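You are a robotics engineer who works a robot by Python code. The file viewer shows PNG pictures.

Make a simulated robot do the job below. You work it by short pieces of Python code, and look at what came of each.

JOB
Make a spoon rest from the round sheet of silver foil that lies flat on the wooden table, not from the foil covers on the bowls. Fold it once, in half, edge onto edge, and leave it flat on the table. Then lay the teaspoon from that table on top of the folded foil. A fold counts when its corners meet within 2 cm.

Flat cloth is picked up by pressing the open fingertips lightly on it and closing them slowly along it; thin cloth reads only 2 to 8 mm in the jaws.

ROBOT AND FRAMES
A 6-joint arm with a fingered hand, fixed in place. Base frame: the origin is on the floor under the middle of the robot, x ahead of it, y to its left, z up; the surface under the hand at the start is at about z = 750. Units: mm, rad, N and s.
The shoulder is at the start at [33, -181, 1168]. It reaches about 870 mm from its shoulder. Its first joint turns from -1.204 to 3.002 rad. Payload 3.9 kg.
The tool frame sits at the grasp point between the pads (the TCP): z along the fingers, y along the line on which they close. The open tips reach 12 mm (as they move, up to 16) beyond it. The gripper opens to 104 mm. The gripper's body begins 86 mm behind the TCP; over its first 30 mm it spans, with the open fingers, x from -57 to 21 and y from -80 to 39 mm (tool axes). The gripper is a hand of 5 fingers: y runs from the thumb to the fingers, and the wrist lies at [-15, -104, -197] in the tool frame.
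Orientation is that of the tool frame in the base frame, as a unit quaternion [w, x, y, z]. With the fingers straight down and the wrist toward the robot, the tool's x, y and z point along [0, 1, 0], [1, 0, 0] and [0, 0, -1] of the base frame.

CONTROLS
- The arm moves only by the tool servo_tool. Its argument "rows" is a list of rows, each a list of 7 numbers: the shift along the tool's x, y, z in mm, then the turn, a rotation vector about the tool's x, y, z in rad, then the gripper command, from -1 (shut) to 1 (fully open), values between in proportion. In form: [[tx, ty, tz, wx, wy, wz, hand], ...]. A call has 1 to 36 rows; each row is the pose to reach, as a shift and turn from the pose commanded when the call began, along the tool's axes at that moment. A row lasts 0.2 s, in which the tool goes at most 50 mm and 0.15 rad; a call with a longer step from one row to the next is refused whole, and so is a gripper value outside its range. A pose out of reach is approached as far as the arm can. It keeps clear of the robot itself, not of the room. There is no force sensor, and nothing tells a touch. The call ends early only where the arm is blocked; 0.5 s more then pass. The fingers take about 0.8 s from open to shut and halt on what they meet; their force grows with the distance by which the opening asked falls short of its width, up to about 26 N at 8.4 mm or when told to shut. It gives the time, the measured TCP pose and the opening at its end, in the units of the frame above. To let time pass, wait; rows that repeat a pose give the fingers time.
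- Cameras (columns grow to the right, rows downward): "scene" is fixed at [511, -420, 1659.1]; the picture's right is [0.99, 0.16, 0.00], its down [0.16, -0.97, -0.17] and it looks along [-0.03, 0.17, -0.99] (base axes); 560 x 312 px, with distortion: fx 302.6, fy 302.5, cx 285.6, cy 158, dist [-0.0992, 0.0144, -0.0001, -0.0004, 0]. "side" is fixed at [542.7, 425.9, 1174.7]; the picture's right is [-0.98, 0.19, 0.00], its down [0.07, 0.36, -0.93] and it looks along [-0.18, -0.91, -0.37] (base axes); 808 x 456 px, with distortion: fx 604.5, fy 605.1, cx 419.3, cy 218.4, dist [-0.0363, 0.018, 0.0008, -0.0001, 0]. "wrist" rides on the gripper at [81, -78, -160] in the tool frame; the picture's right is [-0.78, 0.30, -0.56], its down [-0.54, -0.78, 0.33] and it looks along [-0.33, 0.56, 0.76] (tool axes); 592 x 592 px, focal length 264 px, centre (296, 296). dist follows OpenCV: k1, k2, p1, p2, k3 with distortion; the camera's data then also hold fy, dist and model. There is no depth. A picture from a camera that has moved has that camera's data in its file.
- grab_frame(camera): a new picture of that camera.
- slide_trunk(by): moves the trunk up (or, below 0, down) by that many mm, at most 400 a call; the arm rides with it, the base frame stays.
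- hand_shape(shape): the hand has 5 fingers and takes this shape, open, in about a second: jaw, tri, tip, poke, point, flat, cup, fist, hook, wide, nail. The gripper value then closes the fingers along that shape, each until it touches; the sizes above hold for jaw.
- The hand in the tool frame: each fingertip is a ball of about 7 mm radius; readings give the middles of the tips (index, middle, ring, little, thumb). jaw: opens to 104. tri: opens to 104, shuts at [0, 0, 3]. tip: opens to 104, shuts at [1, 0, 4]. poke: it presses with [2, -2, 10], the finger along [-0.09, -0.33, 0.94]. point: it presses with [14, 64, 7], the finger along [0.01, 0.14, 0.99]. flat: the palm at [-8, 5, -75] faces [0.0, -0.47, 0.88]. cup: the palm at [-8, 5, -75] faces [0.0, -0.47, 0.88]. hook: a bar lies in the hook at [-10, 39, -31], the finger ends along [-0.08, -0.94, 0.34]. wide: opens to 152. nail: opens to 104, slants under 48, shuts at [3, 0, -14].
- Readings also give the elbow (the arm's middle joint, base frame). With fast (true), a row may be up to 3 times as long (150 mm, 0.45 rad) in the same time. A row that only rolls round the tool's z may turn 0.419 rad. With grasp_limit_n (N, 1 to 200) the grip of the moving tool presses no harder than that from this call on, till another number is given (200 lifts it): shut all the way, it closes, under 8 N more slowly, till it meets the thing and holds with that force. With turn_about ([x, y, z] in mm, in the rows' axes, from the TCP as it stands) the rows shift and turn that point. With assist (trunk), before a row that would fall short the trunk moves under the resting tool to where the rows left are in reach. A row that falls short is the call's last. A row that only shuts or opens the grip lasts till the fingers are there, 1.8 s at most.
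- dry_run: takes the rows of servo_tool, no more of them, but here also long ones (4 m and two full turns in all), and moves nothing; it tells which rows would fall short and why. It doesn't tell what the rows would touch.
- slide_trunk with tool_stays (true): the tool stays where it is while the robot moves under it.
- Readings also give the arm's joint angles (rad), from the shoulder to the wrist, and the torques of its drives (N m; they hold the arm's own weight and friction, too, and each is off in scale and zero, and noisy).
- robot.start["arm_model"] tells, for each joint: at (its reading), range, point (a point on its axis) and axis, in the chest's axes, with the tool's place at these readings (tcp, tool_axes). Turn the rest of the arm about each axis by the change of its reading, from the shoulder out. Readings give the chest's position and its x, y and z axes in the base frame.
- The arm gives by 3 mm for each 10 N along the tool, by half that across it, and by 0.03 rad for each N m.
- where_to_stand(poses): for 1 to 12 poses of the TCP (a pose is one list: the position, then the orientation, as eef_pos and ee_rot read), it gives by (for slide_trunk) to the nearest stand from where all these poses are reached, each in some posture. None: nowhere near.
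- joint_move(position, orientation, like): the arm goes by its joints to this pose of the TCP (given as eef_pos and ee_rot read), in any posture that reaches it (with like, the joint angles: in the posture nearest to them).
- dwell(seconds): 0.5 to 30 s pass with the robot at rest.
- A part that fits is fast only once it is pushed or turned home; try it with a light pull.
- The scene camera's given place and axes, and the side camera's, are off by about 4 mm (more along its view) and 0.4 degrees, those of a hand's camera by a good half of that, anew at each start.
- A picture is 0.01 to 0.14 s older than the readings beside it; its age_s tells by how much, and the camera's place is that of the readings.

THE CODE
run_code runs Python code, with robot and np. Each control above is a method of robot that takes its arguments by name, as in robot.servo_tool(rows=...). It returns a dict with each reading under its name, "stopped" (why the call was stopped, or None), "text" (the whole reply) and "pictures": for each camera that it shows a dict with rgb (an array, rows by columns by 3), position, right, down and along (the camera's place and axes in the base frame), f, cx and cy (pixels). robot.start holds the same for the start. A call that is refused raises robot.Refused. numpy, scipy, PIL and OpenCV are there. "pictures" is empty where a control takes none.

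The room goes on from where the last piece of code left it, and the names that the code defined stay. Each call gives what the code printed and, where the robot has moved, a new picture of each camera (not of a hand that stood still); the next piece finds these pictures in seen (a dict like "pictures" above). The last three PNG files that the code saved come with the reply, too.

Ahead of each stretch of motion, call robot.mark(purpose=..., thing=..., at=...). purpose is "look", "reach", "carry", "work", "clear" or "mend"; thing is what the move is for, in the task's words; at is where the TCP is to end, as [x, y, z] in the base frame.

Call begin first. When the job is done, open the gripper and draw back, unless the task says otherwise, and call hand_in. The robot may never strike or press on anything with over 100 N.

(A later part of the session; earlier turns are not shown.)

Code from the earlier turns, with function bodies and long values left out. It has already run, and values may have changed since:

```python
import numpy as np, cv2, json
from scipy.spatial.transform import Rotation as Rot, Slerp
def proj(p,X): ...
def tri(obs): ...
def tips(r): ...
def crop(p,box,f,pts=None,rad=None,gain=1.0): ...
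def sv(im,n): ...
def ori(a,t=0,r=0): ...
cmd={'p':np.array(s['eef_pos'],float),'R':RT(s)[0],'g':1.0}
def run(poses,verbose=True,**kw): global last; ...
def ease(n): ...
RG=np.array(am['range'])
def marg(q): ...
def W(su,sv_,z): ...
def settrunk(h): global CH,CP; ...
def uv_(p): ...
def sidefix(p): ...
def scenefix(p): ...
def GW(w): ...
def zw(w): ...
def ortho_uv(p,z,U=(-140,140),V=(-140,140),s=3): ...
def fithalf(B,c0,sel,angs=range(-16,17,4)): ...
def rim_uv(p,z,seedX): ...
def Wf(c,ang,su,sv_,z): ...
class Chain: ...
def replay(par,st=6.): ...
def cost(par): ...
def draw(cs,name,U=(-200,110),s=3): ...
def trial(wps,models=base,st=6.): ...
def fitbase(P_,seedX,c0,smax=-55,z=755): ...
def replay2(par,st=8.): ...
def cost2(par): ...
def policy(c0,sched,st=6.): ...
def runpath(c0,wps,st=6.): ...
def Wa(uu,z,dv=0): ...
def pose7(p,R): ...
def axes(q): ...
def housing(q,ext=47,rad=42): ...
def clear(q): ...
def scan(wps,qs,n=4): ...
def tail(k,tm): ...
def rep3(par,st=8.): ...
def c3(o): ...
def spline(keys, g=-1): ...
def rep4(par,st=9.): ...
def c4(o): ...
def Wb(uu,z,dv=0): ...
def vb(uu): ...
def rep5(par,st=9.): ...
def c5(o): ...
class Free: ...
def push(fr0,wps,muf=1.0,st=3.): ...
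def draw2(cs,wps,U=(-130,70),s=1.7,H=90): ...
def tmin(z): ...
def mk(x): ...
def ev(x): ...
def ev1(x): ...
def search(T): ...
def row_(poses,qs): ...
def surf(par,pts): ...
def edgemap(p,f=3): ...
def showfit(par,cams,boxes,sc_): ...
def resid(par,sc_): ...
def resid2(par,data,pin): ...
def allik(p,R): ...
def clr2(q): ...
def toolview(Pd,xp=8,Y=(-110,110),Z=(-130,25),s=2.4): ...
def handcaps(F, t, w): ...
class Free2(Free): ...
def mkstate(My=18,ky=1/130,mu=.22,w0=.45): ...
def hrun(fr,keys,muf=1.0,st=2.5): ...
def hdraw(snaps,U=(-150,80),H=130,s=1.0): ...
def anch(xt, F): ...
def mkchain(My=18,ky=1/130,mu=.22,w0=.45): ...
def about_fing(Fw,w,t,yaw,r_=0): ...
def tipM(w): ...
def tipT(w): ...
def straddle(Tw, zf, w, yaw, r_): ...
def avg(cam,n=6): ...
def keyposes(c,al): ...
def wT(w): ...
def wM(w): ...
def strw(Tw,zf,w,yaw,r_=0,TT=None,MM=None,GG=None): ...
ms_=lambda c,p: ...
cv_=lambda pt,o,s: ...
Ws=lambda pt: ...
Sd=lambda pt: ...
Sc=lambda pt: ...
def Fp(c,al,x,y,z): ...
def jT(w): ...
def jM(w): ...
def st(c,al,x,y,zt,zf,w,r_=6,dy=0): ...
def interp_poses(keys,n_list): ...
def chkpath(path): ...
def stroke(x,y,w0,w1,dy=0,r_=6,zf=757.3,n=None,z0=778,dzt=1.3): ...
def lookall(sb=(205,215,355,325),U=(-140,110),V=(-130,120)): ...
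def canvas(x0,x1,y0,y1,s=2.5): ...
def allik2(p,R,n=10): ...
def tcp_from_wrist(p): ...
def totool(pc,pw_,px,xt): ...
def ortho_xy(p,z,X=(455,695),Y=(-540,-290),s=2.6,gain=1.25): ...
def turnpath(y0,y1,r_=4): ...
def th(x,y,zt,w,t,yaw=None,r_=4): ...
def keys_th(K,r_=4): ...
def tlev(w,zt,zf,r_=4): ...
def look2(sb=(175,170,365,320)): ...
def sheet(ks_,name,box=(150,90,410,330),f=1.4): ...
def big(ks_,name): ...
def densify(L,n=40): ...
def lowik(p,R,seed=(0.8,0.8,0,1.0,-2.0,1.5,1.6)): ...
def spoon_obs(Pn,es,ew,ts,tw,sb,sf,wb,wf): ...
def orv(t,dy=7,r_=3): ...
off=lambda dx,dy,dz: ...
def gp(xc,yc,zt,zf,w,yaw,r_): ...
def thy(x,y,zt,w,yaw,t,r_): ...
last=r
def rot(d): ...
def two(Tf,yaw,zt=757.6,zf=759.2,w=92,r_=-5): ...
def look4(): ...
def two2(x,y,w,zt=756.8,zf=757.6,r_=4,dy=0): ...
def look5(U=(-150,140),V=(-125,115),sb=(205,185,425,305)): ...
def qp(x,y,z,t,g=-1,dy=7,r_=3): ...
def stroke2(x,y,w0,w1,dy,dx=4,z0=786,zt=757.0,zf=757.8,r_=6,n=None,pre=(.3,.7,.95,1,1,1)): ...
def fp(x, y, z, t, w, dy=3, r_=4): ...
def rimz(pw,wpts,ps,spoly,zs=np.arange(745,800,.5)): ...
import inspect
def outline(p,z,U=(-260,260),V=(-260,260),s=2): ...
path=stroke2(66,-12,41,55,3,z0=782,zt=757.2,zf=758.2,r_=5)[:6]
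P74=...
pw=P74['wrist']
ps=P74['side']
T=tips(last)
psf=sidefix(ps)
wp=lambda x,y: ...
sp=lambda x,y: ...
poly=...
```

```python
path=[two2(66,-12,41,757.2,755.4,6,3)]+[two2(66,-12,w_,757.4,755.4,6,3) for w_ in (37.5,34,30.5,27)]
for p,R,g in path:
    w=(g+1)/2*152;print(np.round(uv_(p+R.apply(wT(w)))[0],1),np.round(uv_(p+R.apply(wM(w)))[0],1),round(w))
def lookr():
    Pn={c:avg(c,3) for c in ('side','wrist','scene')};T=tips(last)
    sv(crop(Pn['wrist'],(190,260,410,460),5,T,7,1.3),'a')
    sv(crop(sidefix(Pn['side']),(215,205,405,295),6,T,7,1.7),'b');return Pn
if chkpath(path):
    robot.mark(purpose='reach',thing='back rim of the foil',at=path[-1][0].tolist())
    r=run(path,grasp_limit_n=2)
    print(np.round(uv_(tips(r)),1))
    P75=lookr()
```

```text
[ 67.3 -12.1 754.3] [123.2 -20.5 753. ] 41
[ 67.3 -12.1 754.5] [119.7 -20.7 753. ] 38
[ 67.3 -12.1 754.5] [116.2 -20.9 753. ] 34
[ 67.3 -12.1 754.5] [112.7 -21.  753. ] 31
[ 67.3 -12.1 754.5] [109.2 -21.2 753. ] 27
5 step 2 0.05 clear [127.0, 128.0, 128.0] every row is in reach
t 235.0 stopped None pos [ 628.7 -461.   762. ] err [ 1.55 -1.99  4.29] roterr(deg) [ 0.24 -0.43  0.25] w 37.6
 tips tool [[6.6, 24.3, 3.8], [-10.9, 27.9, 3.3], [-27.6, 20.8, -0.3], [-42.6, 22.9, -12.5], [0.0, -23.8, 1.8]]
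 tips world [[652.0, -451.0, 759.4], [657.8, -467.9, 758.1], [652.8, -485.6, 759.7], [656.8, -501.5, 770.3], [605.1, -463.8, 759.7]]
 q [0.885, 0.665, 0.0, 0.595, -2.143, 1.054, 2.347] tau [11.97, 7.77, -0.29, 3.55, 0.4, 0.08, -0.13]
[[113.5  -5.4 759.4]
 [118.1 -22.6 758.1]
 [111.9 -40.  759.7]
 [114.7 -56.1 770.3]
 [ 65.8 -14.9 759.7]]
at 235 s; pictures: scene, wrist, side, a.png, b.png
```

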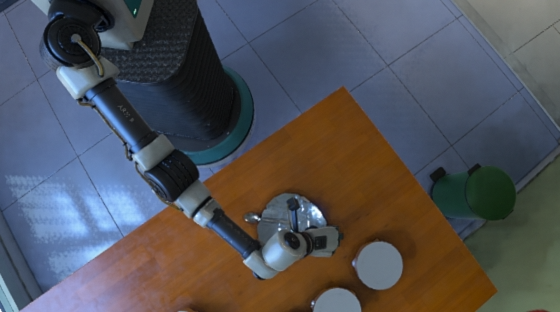

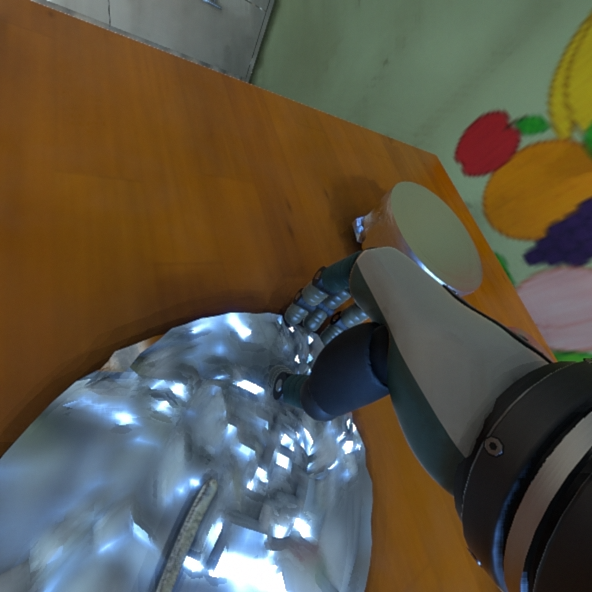

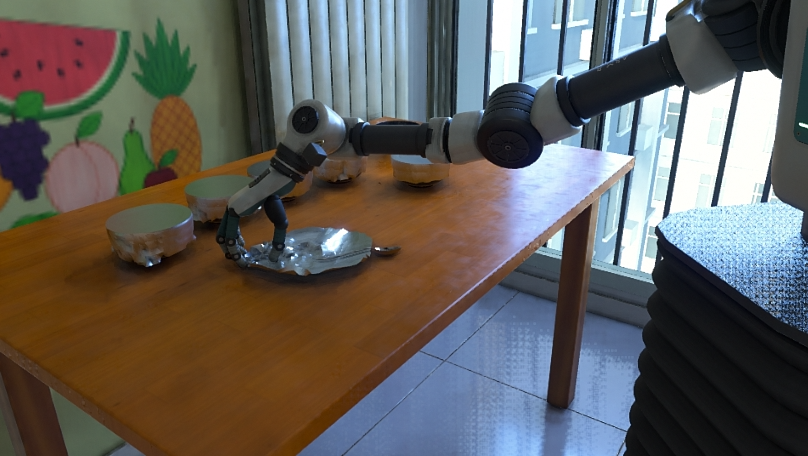

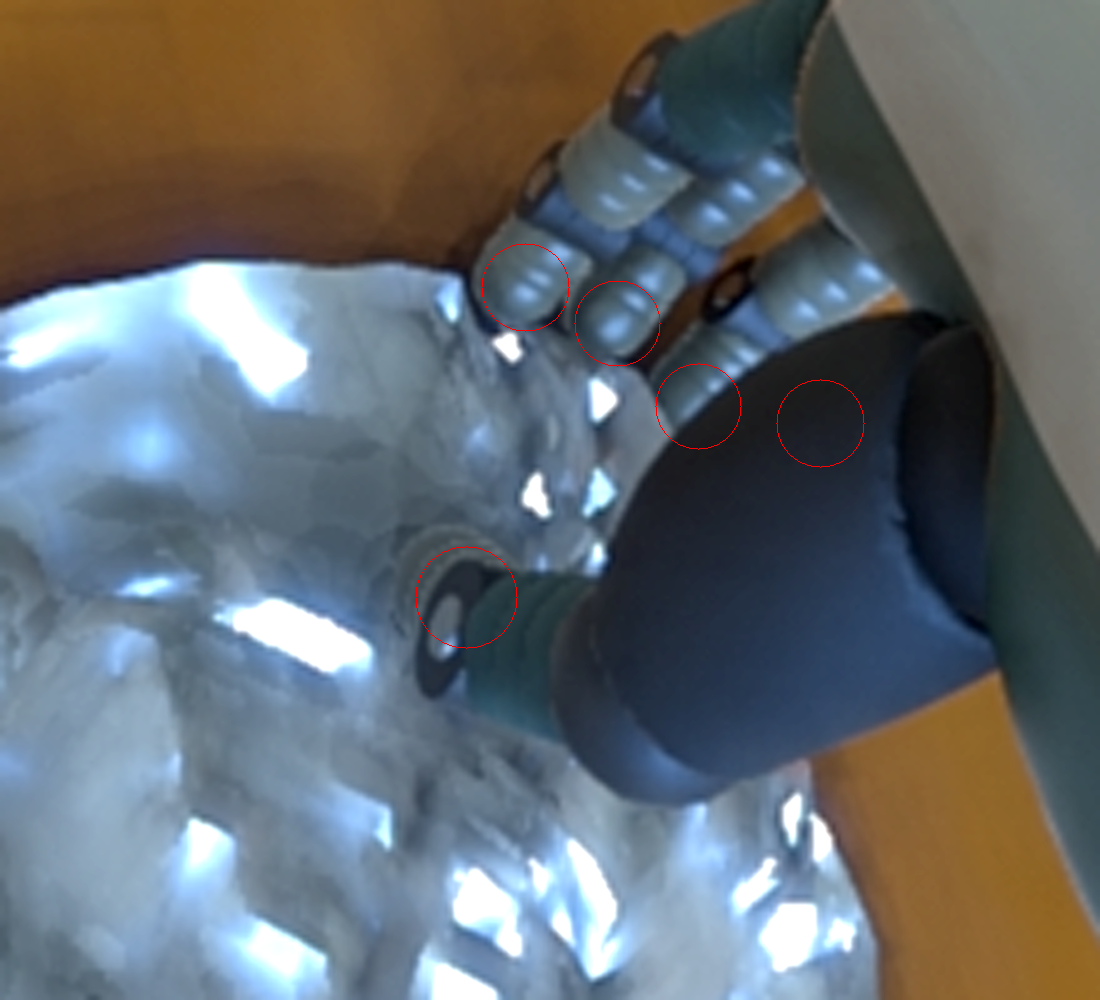

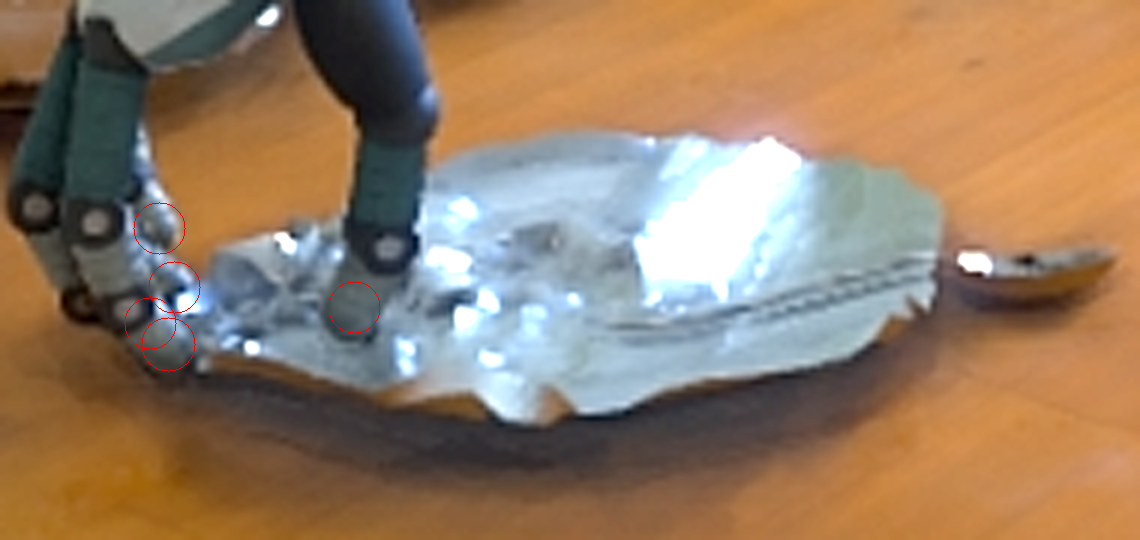

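```python
pw=P75['wrist'];ps=P75['side'];psf=sidefix(ps)
T=tips(last)
sv(crop(pw,(250,290,350,380),12,None,7,1.5),'a')
ps6=avg('side',10)
sv(crop(sidefix(ps6),(215,225,305,285),13,None,7,1.7),'b')
```

```text
at 235 s; pictures: a.png, b.png
```

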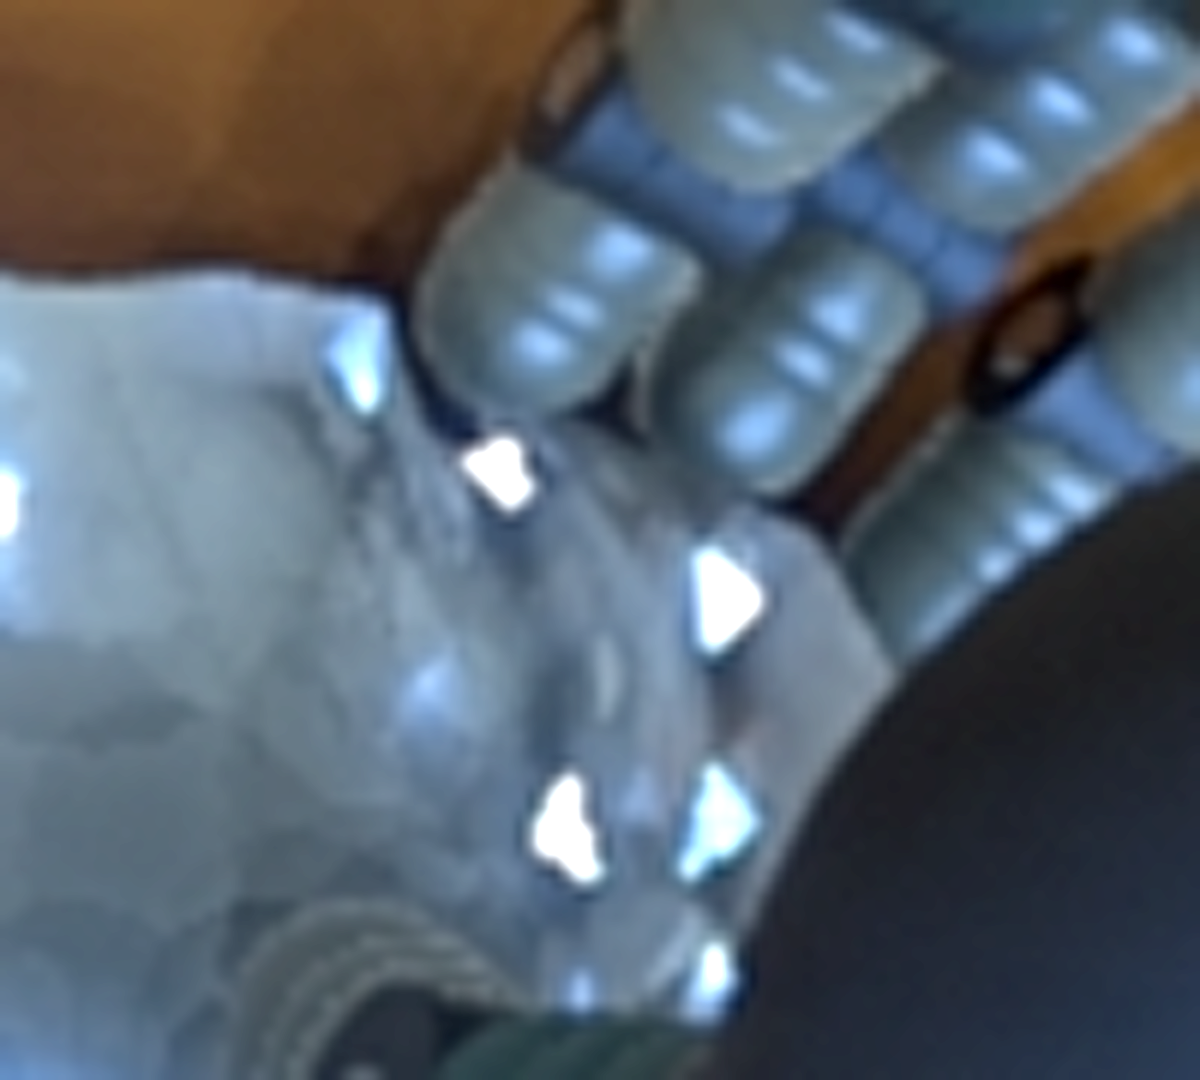

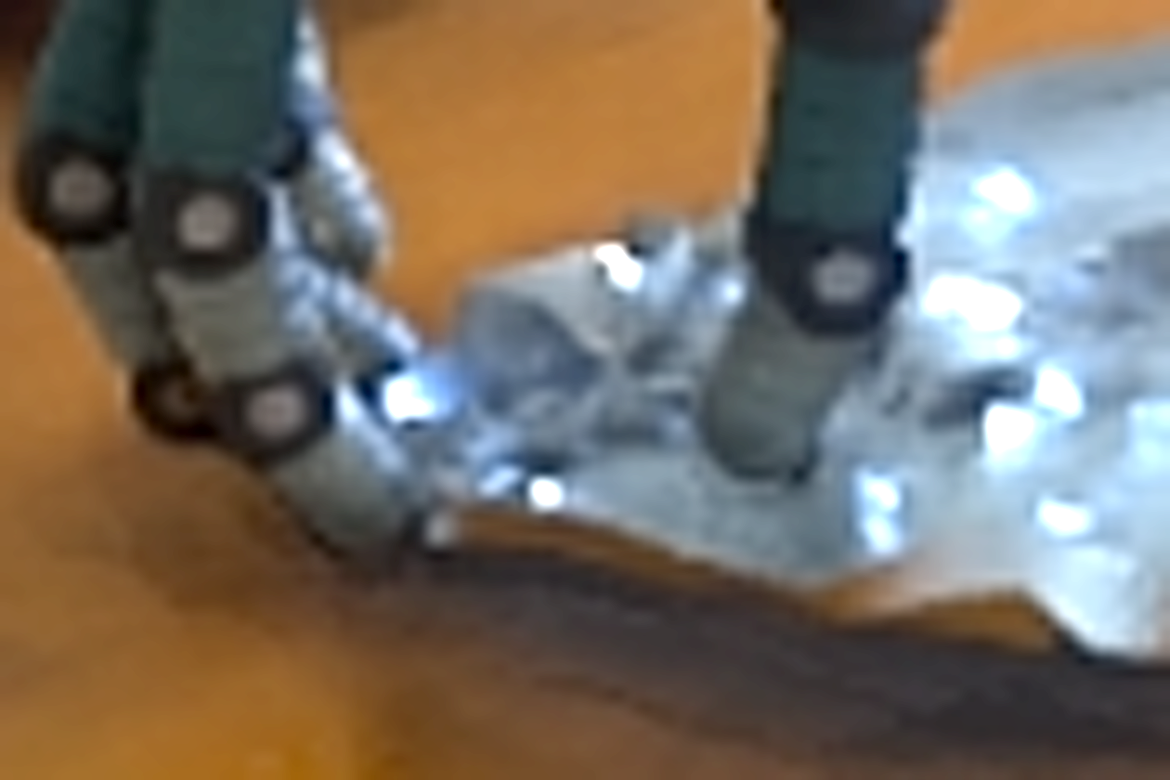

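```python
t0=np.degrees((cmd['R']*ori(7,0,6).inv()).as_rotvec()@np.r_[-np.sin(np.radians(7)),np.cos(np.radians(7)),0]);print(t0)
ts=t0+(-23-t0)*ease(6)
path=[th(66-2.8*(t0-t)/(t0+23),-12.5,757.4,33,t,7,6) for t in ts]
for p,R,g in path:
    w=(g+1)/2*152;print(np.round(uv_(p+R.apply(wT(w)))[0],1),np.round(uv_(p+R.apply(wM(w)))[0],1),round(w))
if chkpath(path):
    robot.mark(purpose='work',thing='back rim of the foil',at=path[-1][0].tolist())
    r=run(path,grasp_limit_n=2)
    print(np.round(uv_(tips(r)),1))
    P76=lookr()
```

```text
-0.6685996820412065
[ 67.  -12.8 754.8] [114.9 -21.5 754.7] 33
[ 66.5 -12.8 754.8] [114.3 -21.5 758.2] 33
[ 65.8 -12.8 754.8] [113.1 -21.6 762.6] 33
[ 65.1 -12.8 754.8] [111.5 -21.6 766.9] 33
[ 64.6 -12.8 754.8] [110.  -21.7 770.2] 33
[ 64.4 -12.8 754.8] [109.3 -21.7 771.5] 33
6 step 3 0.094 clear [124.0, 82.0, 63.0] every row is in reach
t 236.7 stopped None pos [ 623.3 -460.6  768.6] err [-0.99 -0.75  1.74] roterr(deg) [-0.05 -0.05  0.05] w 32.4
 tips tool [[5.4, 23.3, 4.4], [-11.1, 23.7, 3.1], [-27.6, 24.3, -0.6], [-43.2, 25.8, -13.0], [1.1, -21.8, 3.0]]
 tips world [[645.3, -452.0, 774.2], [647.9, -468.3, 774.0], [649.8, -485.0, 776.0], [649.0, -502.1, 786.5], [604.3, -461.5, 757.4]]
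 q [0.559, 0.712, 0.0, 0.836, -1.566, 0.738, 2.079] tau [10.94, 9.05, -0.34, 5.31, 0.93, -0.44, -0.23]
[[106.8  -5.9 774.2]
 [108.2 -22.4 774. ]
 [108.9 -39.2 776. ]
 [107.  -56.1 786.5]
 [ 65.2 -12.6 757.4]]
at 237 s; pictures: scene, wrist, side, a.png, b.png
```

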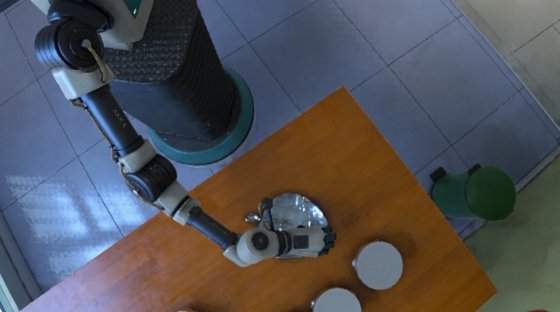

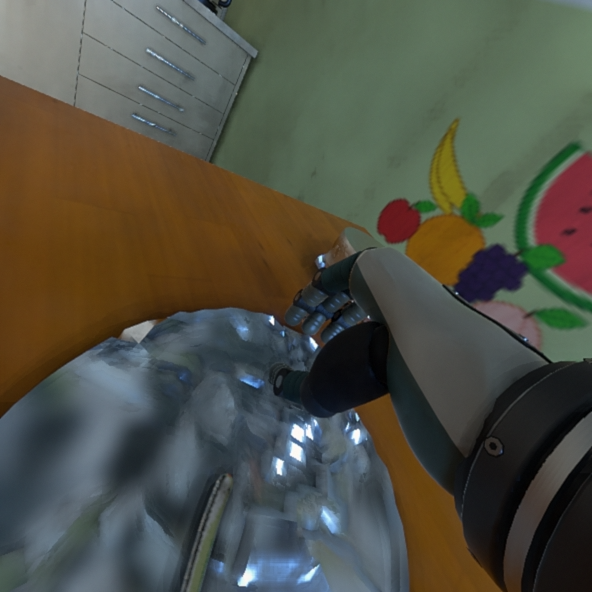

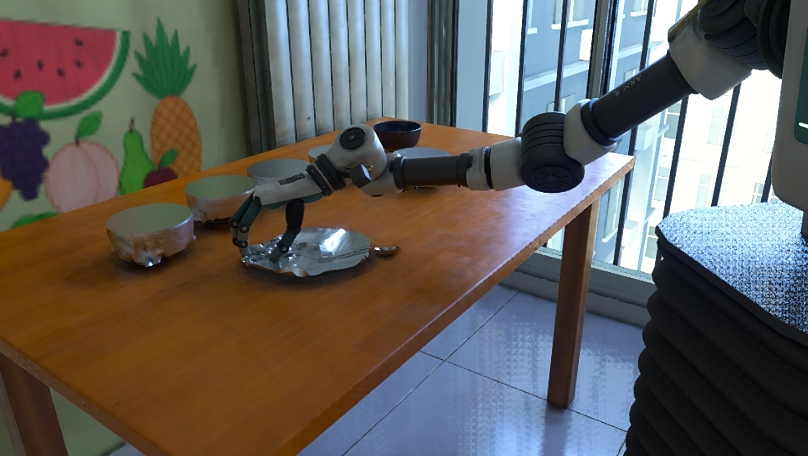

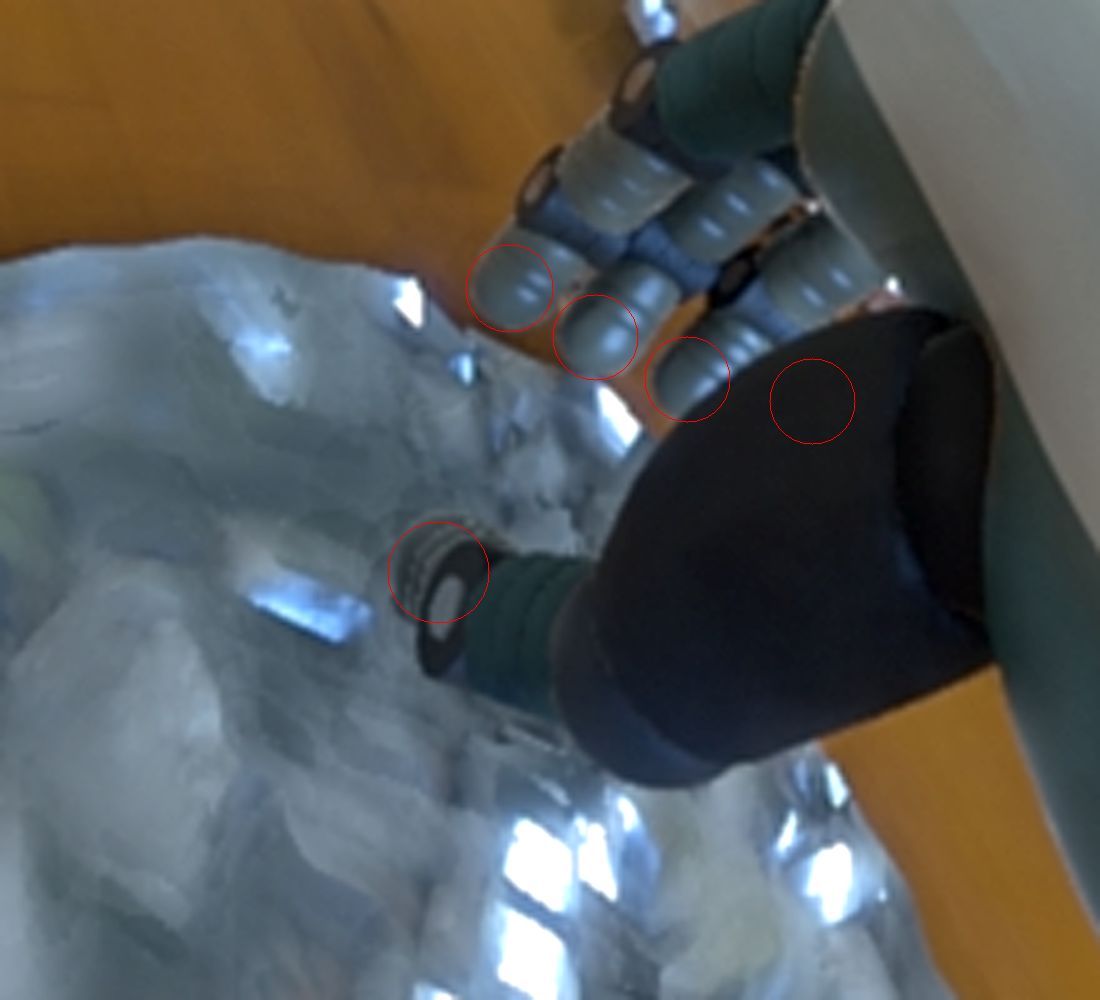

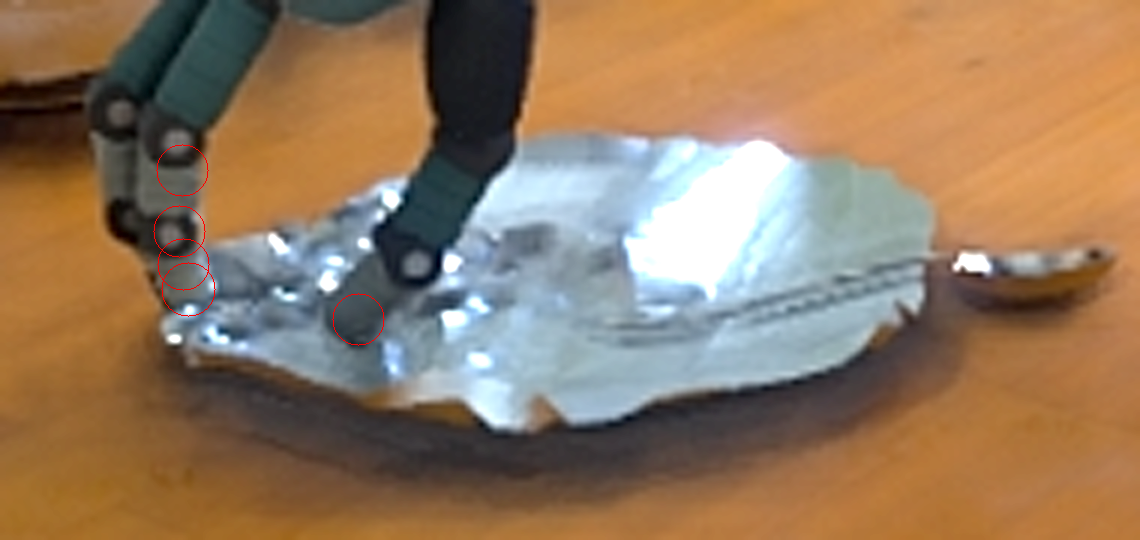

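```python
pw=P76['wrist'];psf=sidefix(avg('side',8))
sv(crop(psf,(225,215,345,290),10,None,7,1.7),'a')
sv(np.hstack([ortho_uv(pw,760,(-100,140),(-125,115),2.8),ortho_uv(scenefix(P76['scene']),760,(-150,140),(-125,115),2.8)]),'b')
print(uv_(pw['position']))
```

```text
[[-55.39  42.38 892.4 ]]
at 237 s; pictures: a.png, b.png
```

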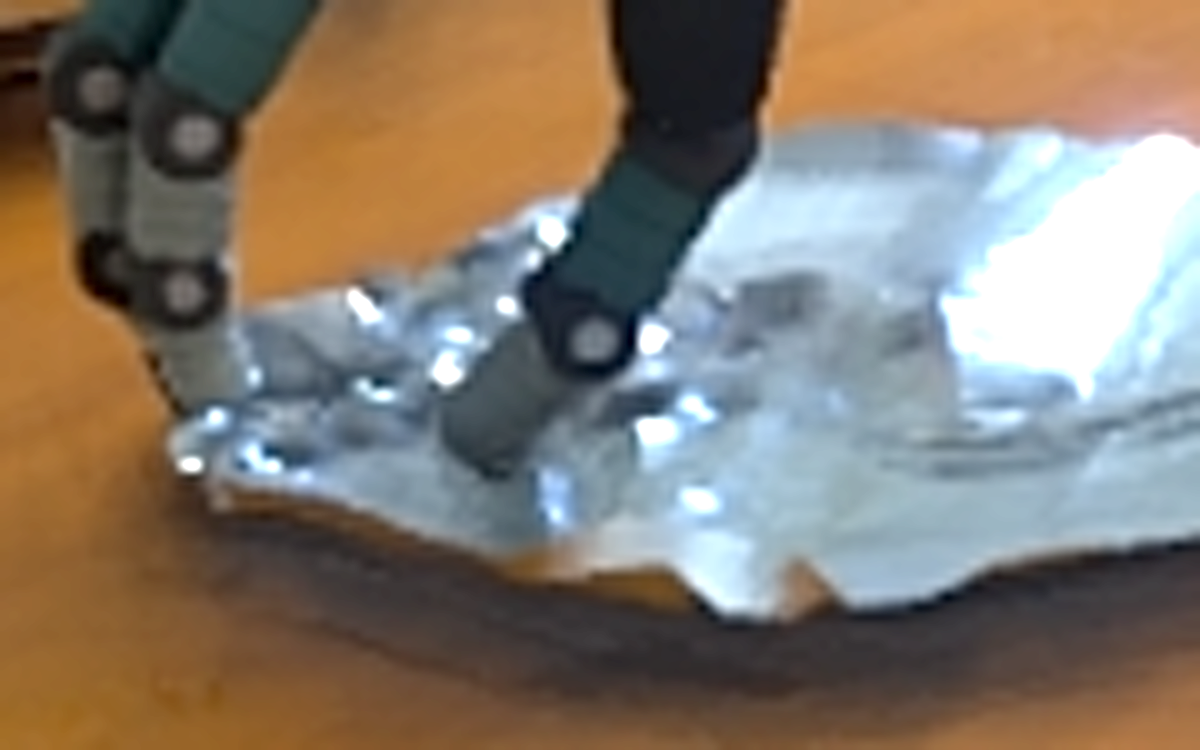

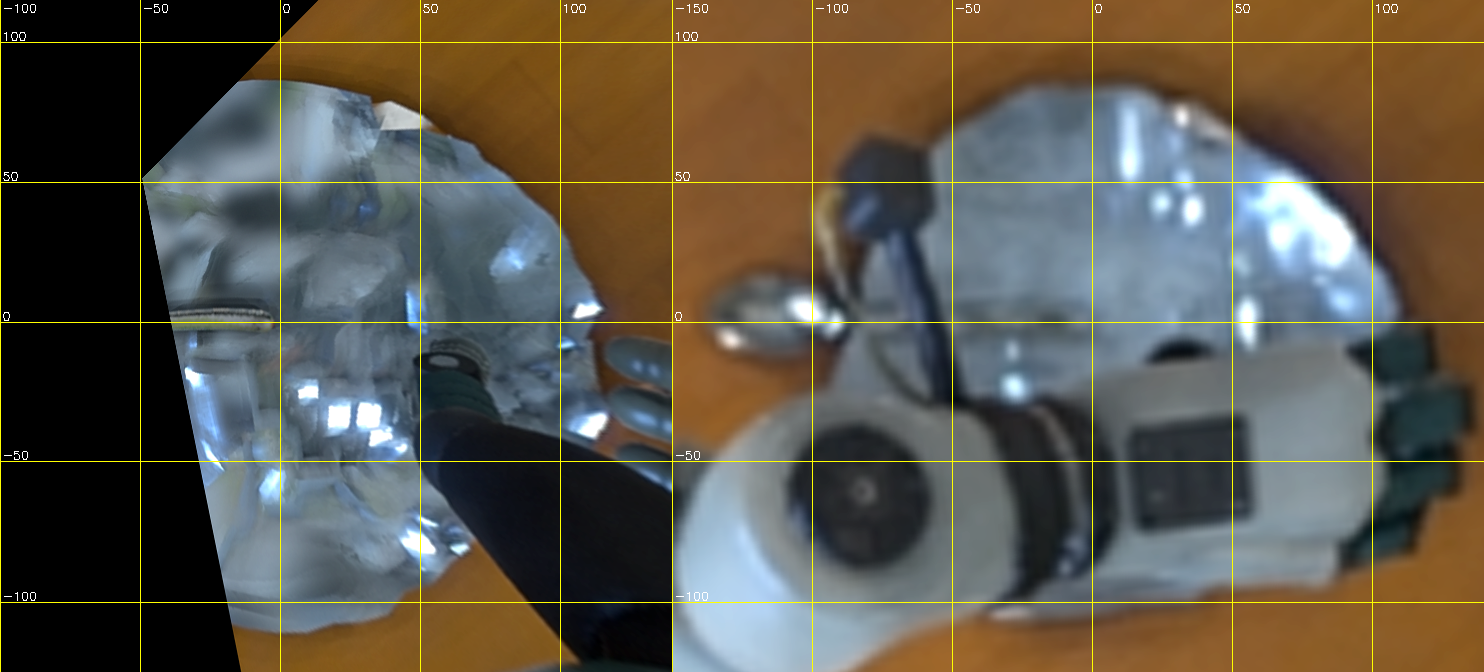

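```python
sp=lambda x,y:(225+x/10-.5,215+y/10-.5)
poly=[sp(*q) for q in [(1200,535),(1000,570),(900,610),(830,605),(720,618),(690,612),(560,585),(500,577),(400,535),(300,505),(215,510),(205,485),(175,465),(170,440),(200,400),(240,315),(350,285),(420,270),(540,205),(760,130),(900,120),(1050,125),(1200,140)]]
pts=[(0,86),(25,82),(40,78),(60,66),(70,62),(85,48),(98,36),(108,15),(115,4),(110,-7),(114,-25),(117,-33),(67,-80),(55,-93),(40,-104),(0,-111)]
rimz(pw,[tuple(proj(pw,W(x,y,760)[None])[0]) for x,y in pts],psf,poly)
```

```text
[[-5.0, 82.0, 771.0, 'in']] 14.8
[[21.0, 80.0, 767.0, 'in']] 21.5
[[36.0, 77.0, 766.0, 'in']] 23.9
[[54.0, 65.0, 766.0, 'in']] 23.2
[[63.0, 61.0, 767.0, 'in']] 21.8
[[76.0, 48.0, 768.0, 'in']] 18.4
[[88.0, 36.0, 768.0, 'in']] 14.5
[[106.0, 15.0, 762.0, 'in']] 11.7
[[111.0, 5.0, 763.0, 'in']] 9.3
[[112.0, -8.0, 758.0, 'in']] 8.7
[[111.0, -24.0, 762.0, 'in'], [81.0, -12.0, 786.0, 'out']] 4.4
[[107.0, -28.0, 768.0, 'in'], [91.0, -22.0, 780.0, 'out']] 2.1
[[63.0, -76.0, 764.0, 'out']] 2.8
[[53.0, -91.0, 762.0, 'out']] 1.6
[[40.0, -105.0, 760.0, 'out']] 2.6
[[-2.0, -105.0, 765.0, 'out']] 5.6
at 237 s; pictures: none, as the robot has not moved
```

```python
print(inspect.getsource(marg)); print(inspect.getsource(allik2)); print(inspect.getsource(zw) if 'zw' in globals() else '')
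def fq(x,y,z,t,w,yaw,r_=4):
    # pose from the middle of index and middle fingertips, frame coords, tilt about the hand's own cross axis
    R=ori(yaw,t,r_);m=wM(w)+[8.5,0,0];return (W(x,y,z)-R.apply(m)-np.array([-1.0,-0.6,1.8]),R,GW(w))
def tryp(pose,seed=None):
    q,e=lowik(pose[0],pose[1]) if seed is None else lowik(pose[0],pose[1],seed)
    return q,e
for yaw in (35,45,55):
    for (x,y,z) in [(85,70,758),(65,48,758),(85,48,765),(50,25,820),(10,-5,832),(-25,-35,808),(-40,-45,775)]:
        ok=[]
        for t in range(-35,41,5):
            p,R,g=fq(x,y,z,t,20,yaw);q,e=lowik(p,R)
            ok.append(('%d'%t) if np.max(np.abs(e))<1 and min(clr2(q))>15 else '.')
        print(yaw,(x,y,z),' '.join(ok))
```

```text
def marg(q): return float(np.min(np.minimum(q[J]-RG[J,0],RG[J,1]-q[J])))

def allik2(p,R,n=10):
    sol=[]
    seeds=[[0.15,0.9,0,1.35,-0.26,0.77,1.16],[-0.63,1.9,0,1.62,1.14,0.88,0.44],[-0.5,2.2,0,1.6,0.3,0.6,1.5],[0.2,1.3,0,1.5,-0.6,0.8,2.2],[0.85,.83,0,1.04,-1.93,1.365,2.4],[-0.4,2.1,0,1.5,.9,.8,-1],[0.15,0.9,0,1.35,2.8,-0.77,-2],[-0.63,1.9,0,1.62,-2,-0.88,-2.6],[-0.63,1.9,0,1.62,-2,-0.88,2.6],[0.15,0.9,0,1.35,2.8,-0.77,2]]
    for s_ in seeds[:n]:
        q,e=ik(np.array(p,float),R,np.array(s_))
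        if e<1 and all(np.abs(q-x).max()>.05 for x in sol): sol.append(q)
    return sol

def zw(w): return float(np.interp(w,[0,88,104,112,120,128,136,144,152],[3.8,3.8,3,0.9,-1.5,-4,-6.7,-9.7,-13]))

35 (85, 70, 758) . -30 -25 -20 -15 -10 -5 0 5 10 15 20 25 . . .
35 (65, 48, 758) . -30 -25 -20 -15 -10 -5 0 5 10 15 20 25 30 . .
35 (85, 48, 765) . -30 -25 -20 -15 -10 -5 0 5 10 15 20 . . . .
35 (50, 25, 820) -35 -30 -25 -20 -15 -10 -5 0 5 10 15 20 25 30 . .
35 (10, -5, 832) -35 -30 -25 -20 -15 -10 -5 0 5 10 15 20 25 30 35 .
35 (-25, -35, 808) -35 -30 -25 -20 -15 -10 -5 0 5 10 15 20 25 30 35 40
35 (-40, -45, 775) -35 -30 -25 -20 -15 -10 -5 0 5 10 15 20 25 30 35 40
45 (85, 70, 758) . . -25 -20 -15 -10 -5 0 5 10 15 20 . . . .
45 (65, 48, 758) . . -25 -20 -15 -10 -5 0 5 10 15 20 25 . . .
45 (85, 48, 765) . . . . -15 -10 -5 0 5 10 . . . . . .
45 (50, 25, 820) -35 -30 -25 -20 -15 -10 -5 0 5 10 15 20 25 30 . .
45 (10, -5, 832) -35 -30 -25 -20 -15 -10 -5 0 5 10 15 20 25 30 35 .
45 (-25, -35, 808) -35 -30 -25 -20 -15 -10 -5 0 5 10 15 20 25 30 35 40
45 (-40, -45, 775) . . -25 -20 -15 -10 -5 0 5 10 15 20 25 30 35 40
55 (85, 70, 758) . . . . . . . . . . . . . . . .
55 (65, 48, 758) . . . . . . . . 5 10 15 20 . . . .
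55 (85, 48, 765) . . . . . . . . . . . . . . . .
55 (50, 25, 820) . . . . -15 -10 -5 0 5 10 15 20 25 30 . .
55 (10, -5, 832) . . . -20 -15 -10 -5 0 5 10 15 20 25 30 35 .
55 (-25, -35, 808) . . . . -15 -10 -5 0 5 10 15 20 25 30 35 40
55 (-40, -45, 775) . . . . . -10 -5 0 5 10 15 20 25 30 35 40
at 237 s; pictures: none, as the robot has not moved
```

```python
print(RG)
for tr in (-24,-70,20):
  settrunk(tr)
  for yaw in (40,45,50):
    for (x,y,z,w_) in [(80,64,758,36),(64,48,758,36),(62,46,772,0),(80,48,776,0)]:
        ok=[]
        for t in range(-5,31,5):
            p,R,g=fq(x,y,z,t,w_,yaw);q,e=lowik(p,R)
            ok.append(('%d'%t) if np.max(np.abs(e))<1 and min(clr2(q))>15 else '.')
        p,R,g=fq(x,y,z,17,w_,yaw);q,e=lowik(p,R)
        print(tr,yaw,(x,y,z),' '.join(ok),np.round(q,2),round(float(e),1))
settrunk(-24)
```

```text
[[-1.15  2.97]
 [-0.4   2.57]
 [ 0.    0.  ]
 [ 0.03  2.51]
 [-2.86  2.86]
 [-2.01  2.01]
 [-3.    3.  ]]
-24 40 (80, 64, 758) -5 0 5 10 15 20 25 . [ 1.07  0.55  0.    0.51 -2.49  1.46  1.98] 0.0
-24 40 (64, 48, 758) -5 0 5 10 15 20 25 30 [ 1.02  0.59  0.    0.57 -2.45  1.49  1.98] 0.0
-24 40 (62, 46, 772) -5 0 5 10 15 20 25 . [ 1.07  0.56  0.    0.53 -2.48  1.48  1.98] 0.0
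-24 40 (80, 48, 776) -5 0 5 10 15 20 . . [ 1.22  0.53  0.    0.31 -2.55  1.4   1.92] 0.0
-24 45 (80, 64, 758) -5 0 5 10 15 20 25 . [ 1.13  0.54  0.    0.42 -2.51  1.45  1.87] 0.0
-24 45 (64, 48, 758) -5 0 5 10 15 20 25 30 [ 1.07  0.58  0.    0.5  -2.46  1.49  1.86] 0.0
-24 45 (62, 46, 772) -5 0 5 10 15 20 25 . [ 1.11  0.56  0.    0.47 -2.5   1.49  1.87] 0.0
-24 45 (80, 48, 776) -5 0 5 10 15 . . . [ 1.34  0.52  0.    0.08 -2.6   1.33  1.77] 0.2
-24 50 (80, 64, 758) -5 0 5 10 15 20 . . [ 1.2   0.53  0.    0.29 -2.54  1.44  1.74] 0.0
-24 50 (64, 48, 758) -5 0 5 10 15 20 25 30 [ 1.13  0.57  0.    0.4  -2.49  1.49  1.75] 0.0
-24 50 (62, 46, 772) -5 0 5 10 15 20 25 . [ 1.16  0.55  0.    0.39 -2.52  1.49  1.77] 0.0
-24 50 (80, 48, 776) -5 0 5 10 . . . . [ 1.34  0.52  0.    0.08 -2.6   1.35  1.69] 3.3
-70 40 (80, 64, 758) -5 0 5 10 15 20 25 30 [ 1.07  0.6   0.    0.77 -2.44  1.63  2.09] 0.0
-70 40 (64, 48, 758) -5 0 5 10 15 20 25 30 [ 1.03  0.64  0.    0.81 -2.39  1.64  2.08] 0.0
-70 40 (62, 46, 772) -5 0 5 10 15 20 25 30 [ 1.07  0.62  0.    0.78 -2.43  1.65  2.09] 0.0
-70 40 (80, 48, 776) -5 0 5 10 15 20 25 30 [ 1.16  0.58  0.    0.65 -2.49  1.61  2.05] 0.0
-70 45 (80, 64, 758) -5 0 5 10 15 20 25 30 [ 1.1   0.59  0.    0.71 -2.45  1.64  1.99] 0.0
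-70 45 (64, 48, 758) -5 0 5 10 15 20 25 30 [ 1.06  0.63  0.    0.75 -2.4   1.66  1.98] 0.0
-70 45 (62, 46, 772) -5 0 5 10 15 20 25 30 [ 1.1   0.61  0.    0.73 -2.43  1.66  1.99] 0.0
-70 45 (80, 48, 776) -5 0 5 10 15 20 25 30 [ 1.19  0.57  0.    0.6  -2.5   1.63  1.95] 0.0
-70 50 (80, 64, 758) -5 0 5 10 15 20 25 30 [ 1.14  0.58  0.    0.65 -2.46  1.65  1.88] 0.0
-70 50 (64, 48, 758) -5 0 5 10 15 20 25 30 [ 1.09  0.62  0.    0.7  -2.42  1.67  1.88] 0.0
-70 50 (62, 46, 772) -5 0 5 10 15 20 25 30 [ 1.13  0.6   0.    0.69 -2.45  1.68  1.89] 0.0
-70 50 (80, 48, 776) -5 0 5 10 15 20 25 30 [ 1.23  0.57  0.    0.55 -2.51  1.64  1.85] 0.0
20 40 (80, 64, 758) -5 0 5 . . . . . [ 1.18  0.5   0.    0.07 -2.54  1.18  1.81] 7.3
20 40 (64, 48, 758) -5 0 5 10 . . . . [ 1.17  0.53  0.    0.07 -2.52  1.2   1.78] 3.7
20 40 (62, 46, 772) -5 0 5 10 . . . . [ 1.19  0.52  0.    0.07 -2.54  1.2   1.81] 5.7
20 40 (80, 48, 776) . . . . . . . . [ 1.21  0.5   0.    0.07 -2.55  1.18  1.82] 14.4
20 45 (80, 64, 758) . . . . . . . . [ 1.18  0.5   0.    0.07 -2.54  1.2   1.73] 11.3
20 45 (64, 48, 758) . . . . . . . . [ 1.17  0.53  0.    0.07 -2.52  1.22  1.7 ] 7.6
20 45 (62, 46, 772) . . . . . . . . [ 1.2   0.52  0.    0.07 -2.54  1.22  1.72] 8.8
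20 45 (80, 48, 776) . . . . . . . . [ 1.21  0.5   0.    0.07 -2.55  1.2   1.74] 17.5
20 50 (80, 64, 758) . . . . . . . . [ 1.19  0.5   0.    0.07 -2.54  1.21  1.65] 15.2
20 50 (64, 48, 758) . . . . . . . . [ 1.18  0.53  0.    0.07 -2.53  1.24  1.62] 11.5
20 50 (62, 46, 772) . . . . . . . . [ 1.2   0.52  0.    0.07 -2.55  1.24  1.64] 11.8
20 50 (80, 48, 776) . . . . . . . . [ 1.21  0.5   0.    0.07 -2.56  1.22  1.66] 20.5
at 237 s; pictures: none, as the robot has not moved
```

```python
YAW=46
goal=fq(84,68,772,17,36,YAW)
p0,Ra,g0=cmd['p'].copy(),cmd['R'],cmd['g']
sl=Slerp([0,1],Rot.concatenate([Ra,goal[1]]))
ks=[0,0.02,.09,.2,.34,.48,.62,.76,.88,.96,1,1]
zs=[774,782,789,793,795,795,795,793,790,786,781,goal[0][2]]
path=[(np.r_[(p0+(goal[0]-p0)*k)[:2],z],sl(k),g0+(goal[2]-g0)*(k>.3)) for k,z in zip(ks,zs)]
for p,R,g in path:
    w=(g+1)/2*152;print(np.round(uv_(p+R.apply(wT(w)))[0]),np.round(uv_(p+R.apply(wM(w)))[0]),round(w))
if chkpath(path):
    robot.mark(purpose='reach',thing='back rim of the foil',at=path[-1][0].tolist())
    r=run(path,grasp_limit_n=200)
    print(np.round(uv_(tips(r)),1))
    P77={c:avg(c,4) for c in ('side','wrist','scene')};T=tips(last)
    sv(crop(sidefix(P77['side']),(215,205,405,295),6,T,7,1.7),'a')
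    sv(np.hstack([ortho_uv(P77['wrist'],764,(-120,140),(-125,125),2.6),ortho_uv(scenefix(P77['scene']),764,(-150,140),(-125,125),2.6)]),'b')
```

```text
[ 64. -13. 762.] [109. -22. 779.] 33
[ 64. -12. 770.] [109. -20. 786.] 33
[ 62.  -8. 778.] [108. -14. 792.] 33
[ 60.  -3. 784.] [107.  -5. 795.] 33
[ 55.   4. 788.] [106.   7. 795.] 36
[ 53.  11. 790.] [104.  19. 793.] 36
[ 51.  18. 793.] [101.  31. 790.] 36
[ 49.  25. 793.] [ 97.  43. 786.] 36
[ 48.  32. 792.] [ 94.  52. 780.] 36
[ 48.  36. 790.] [ 92.  59. 775.] 36
[ 48.  39. 786.] [ 91.  62. 769.] 36
[ 48.  39. 786.] [ 91.  62. 770.] 36
12 step 10 0.135 clear [71.0, 120.0, 160.0, 188.0, 189.0] every row is in reach
t 239.6 stopped None pos [ 598.7 -395.4  783. ] err [-2.28 -1.43  1.69] roterr(deg) [ 0.28 -0.    0.25] w 37.4
 tips tool [[5.8, 24.7, 4.2], [-10.8, 25.1, 3.6], [-28.7, 25.6, 0.2], [-42.9, 27.8, -11.9], [-0.4, -25.8, 3.7]]
 tips world [[609.9, -374.9, 772.3], [622.0, -386.2, 771.6], [635.9, -397.9, 773.4], [650.4, -404.5, 783.3], [581.0, -414.1, 786.9]]
 q [1.112, 0.538, 0.0, 0.501, -2.508, 1.518, 1.89] tau [18.07, 4.94, -0.38, 7.63, 1.58, -0.13, -0.05]
[[ 76.8  73.5 772.3]
 [ 88.1  61.3 771.6]
 [101.1  48.7 773.4]
 [115.1  41.1 783.3]
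 [ 45.2  36.3 786.9]]
at 240 s; pictures: scene, wrist, side, a.png, b.png
```

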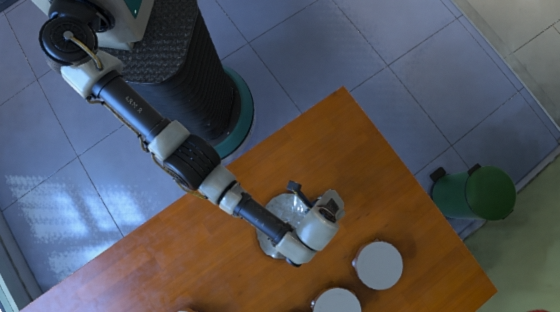

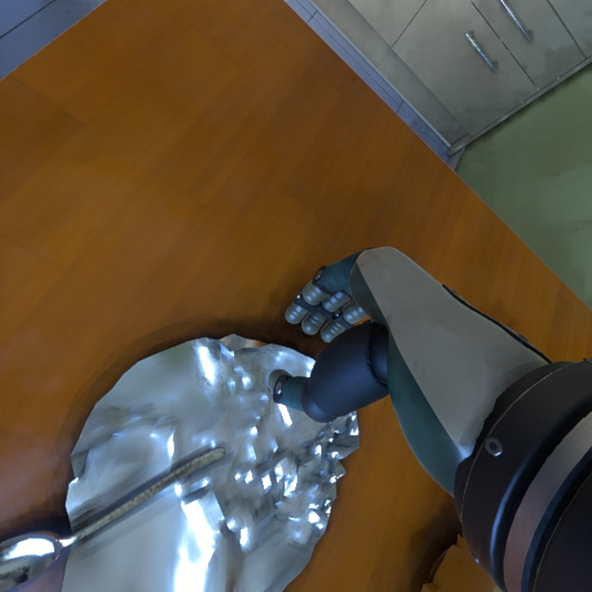

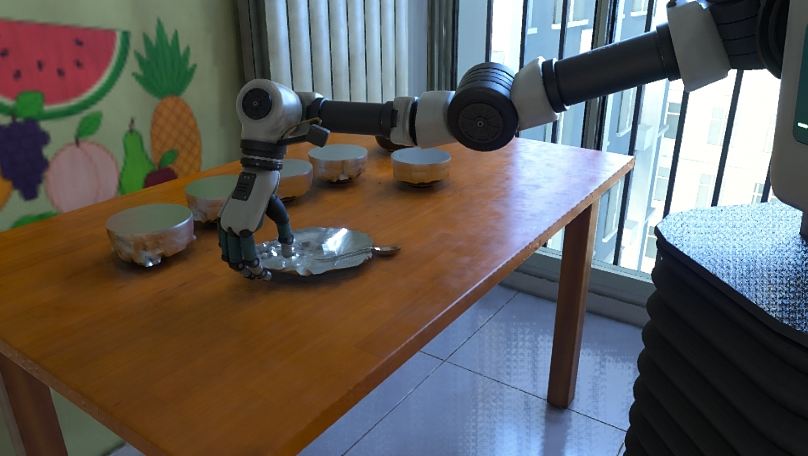

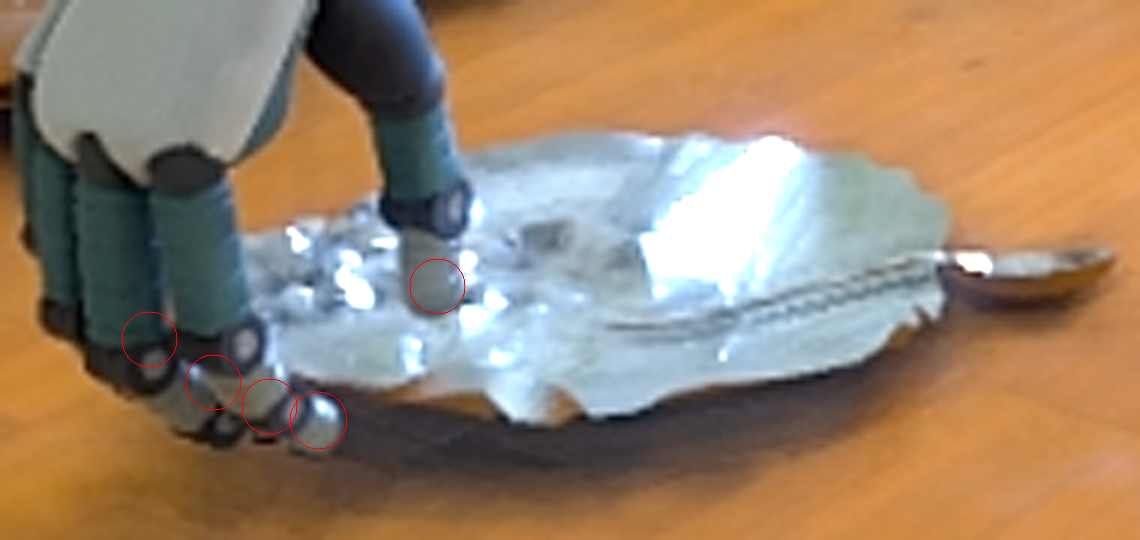

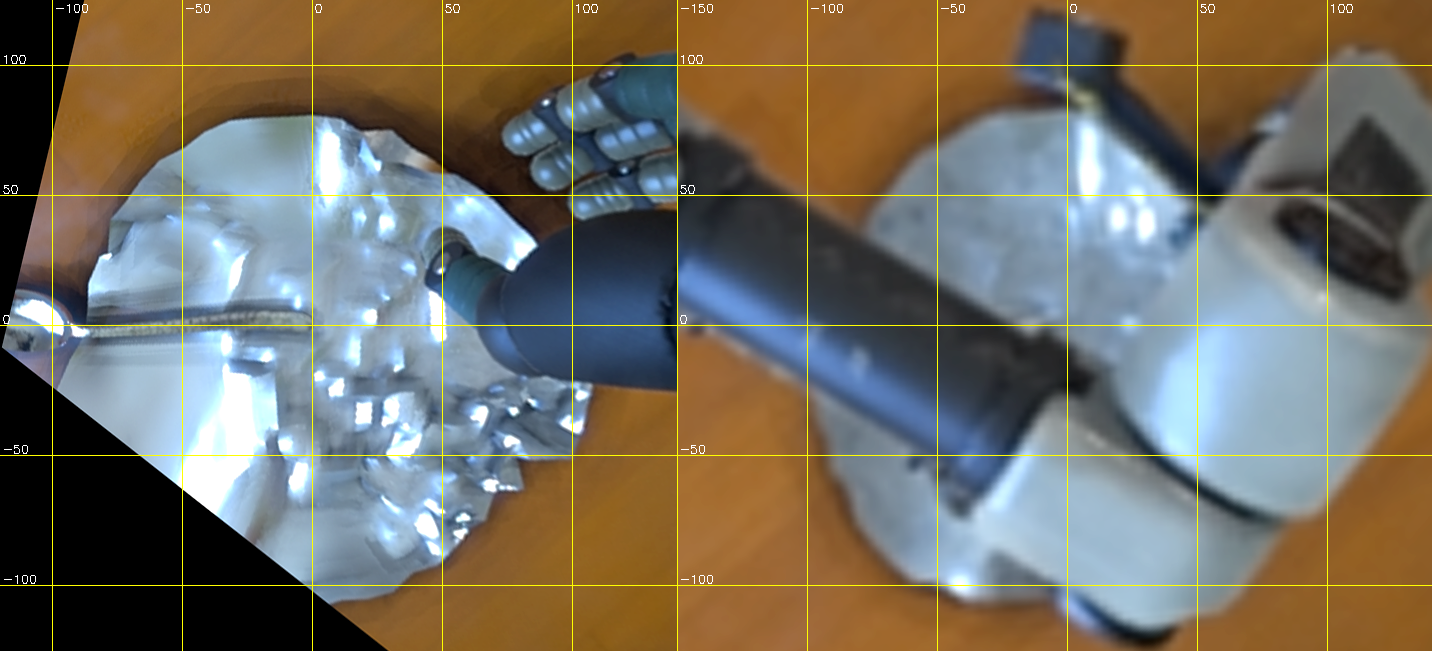

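```python
pw=P77['wrist'];psf=sidefix(avg('side',8))
sv(crop(psf,(235,230,345,295),11,None,7,1.9),'a')
sv(crop(pw,(170,290,370,420),6,None,7,1.3),'b')
print(uv_(pw['position']))
```

```text
[[ -1.25  86.82 963.4 ]]
at 240 s; pictures: a.png, b.png
```

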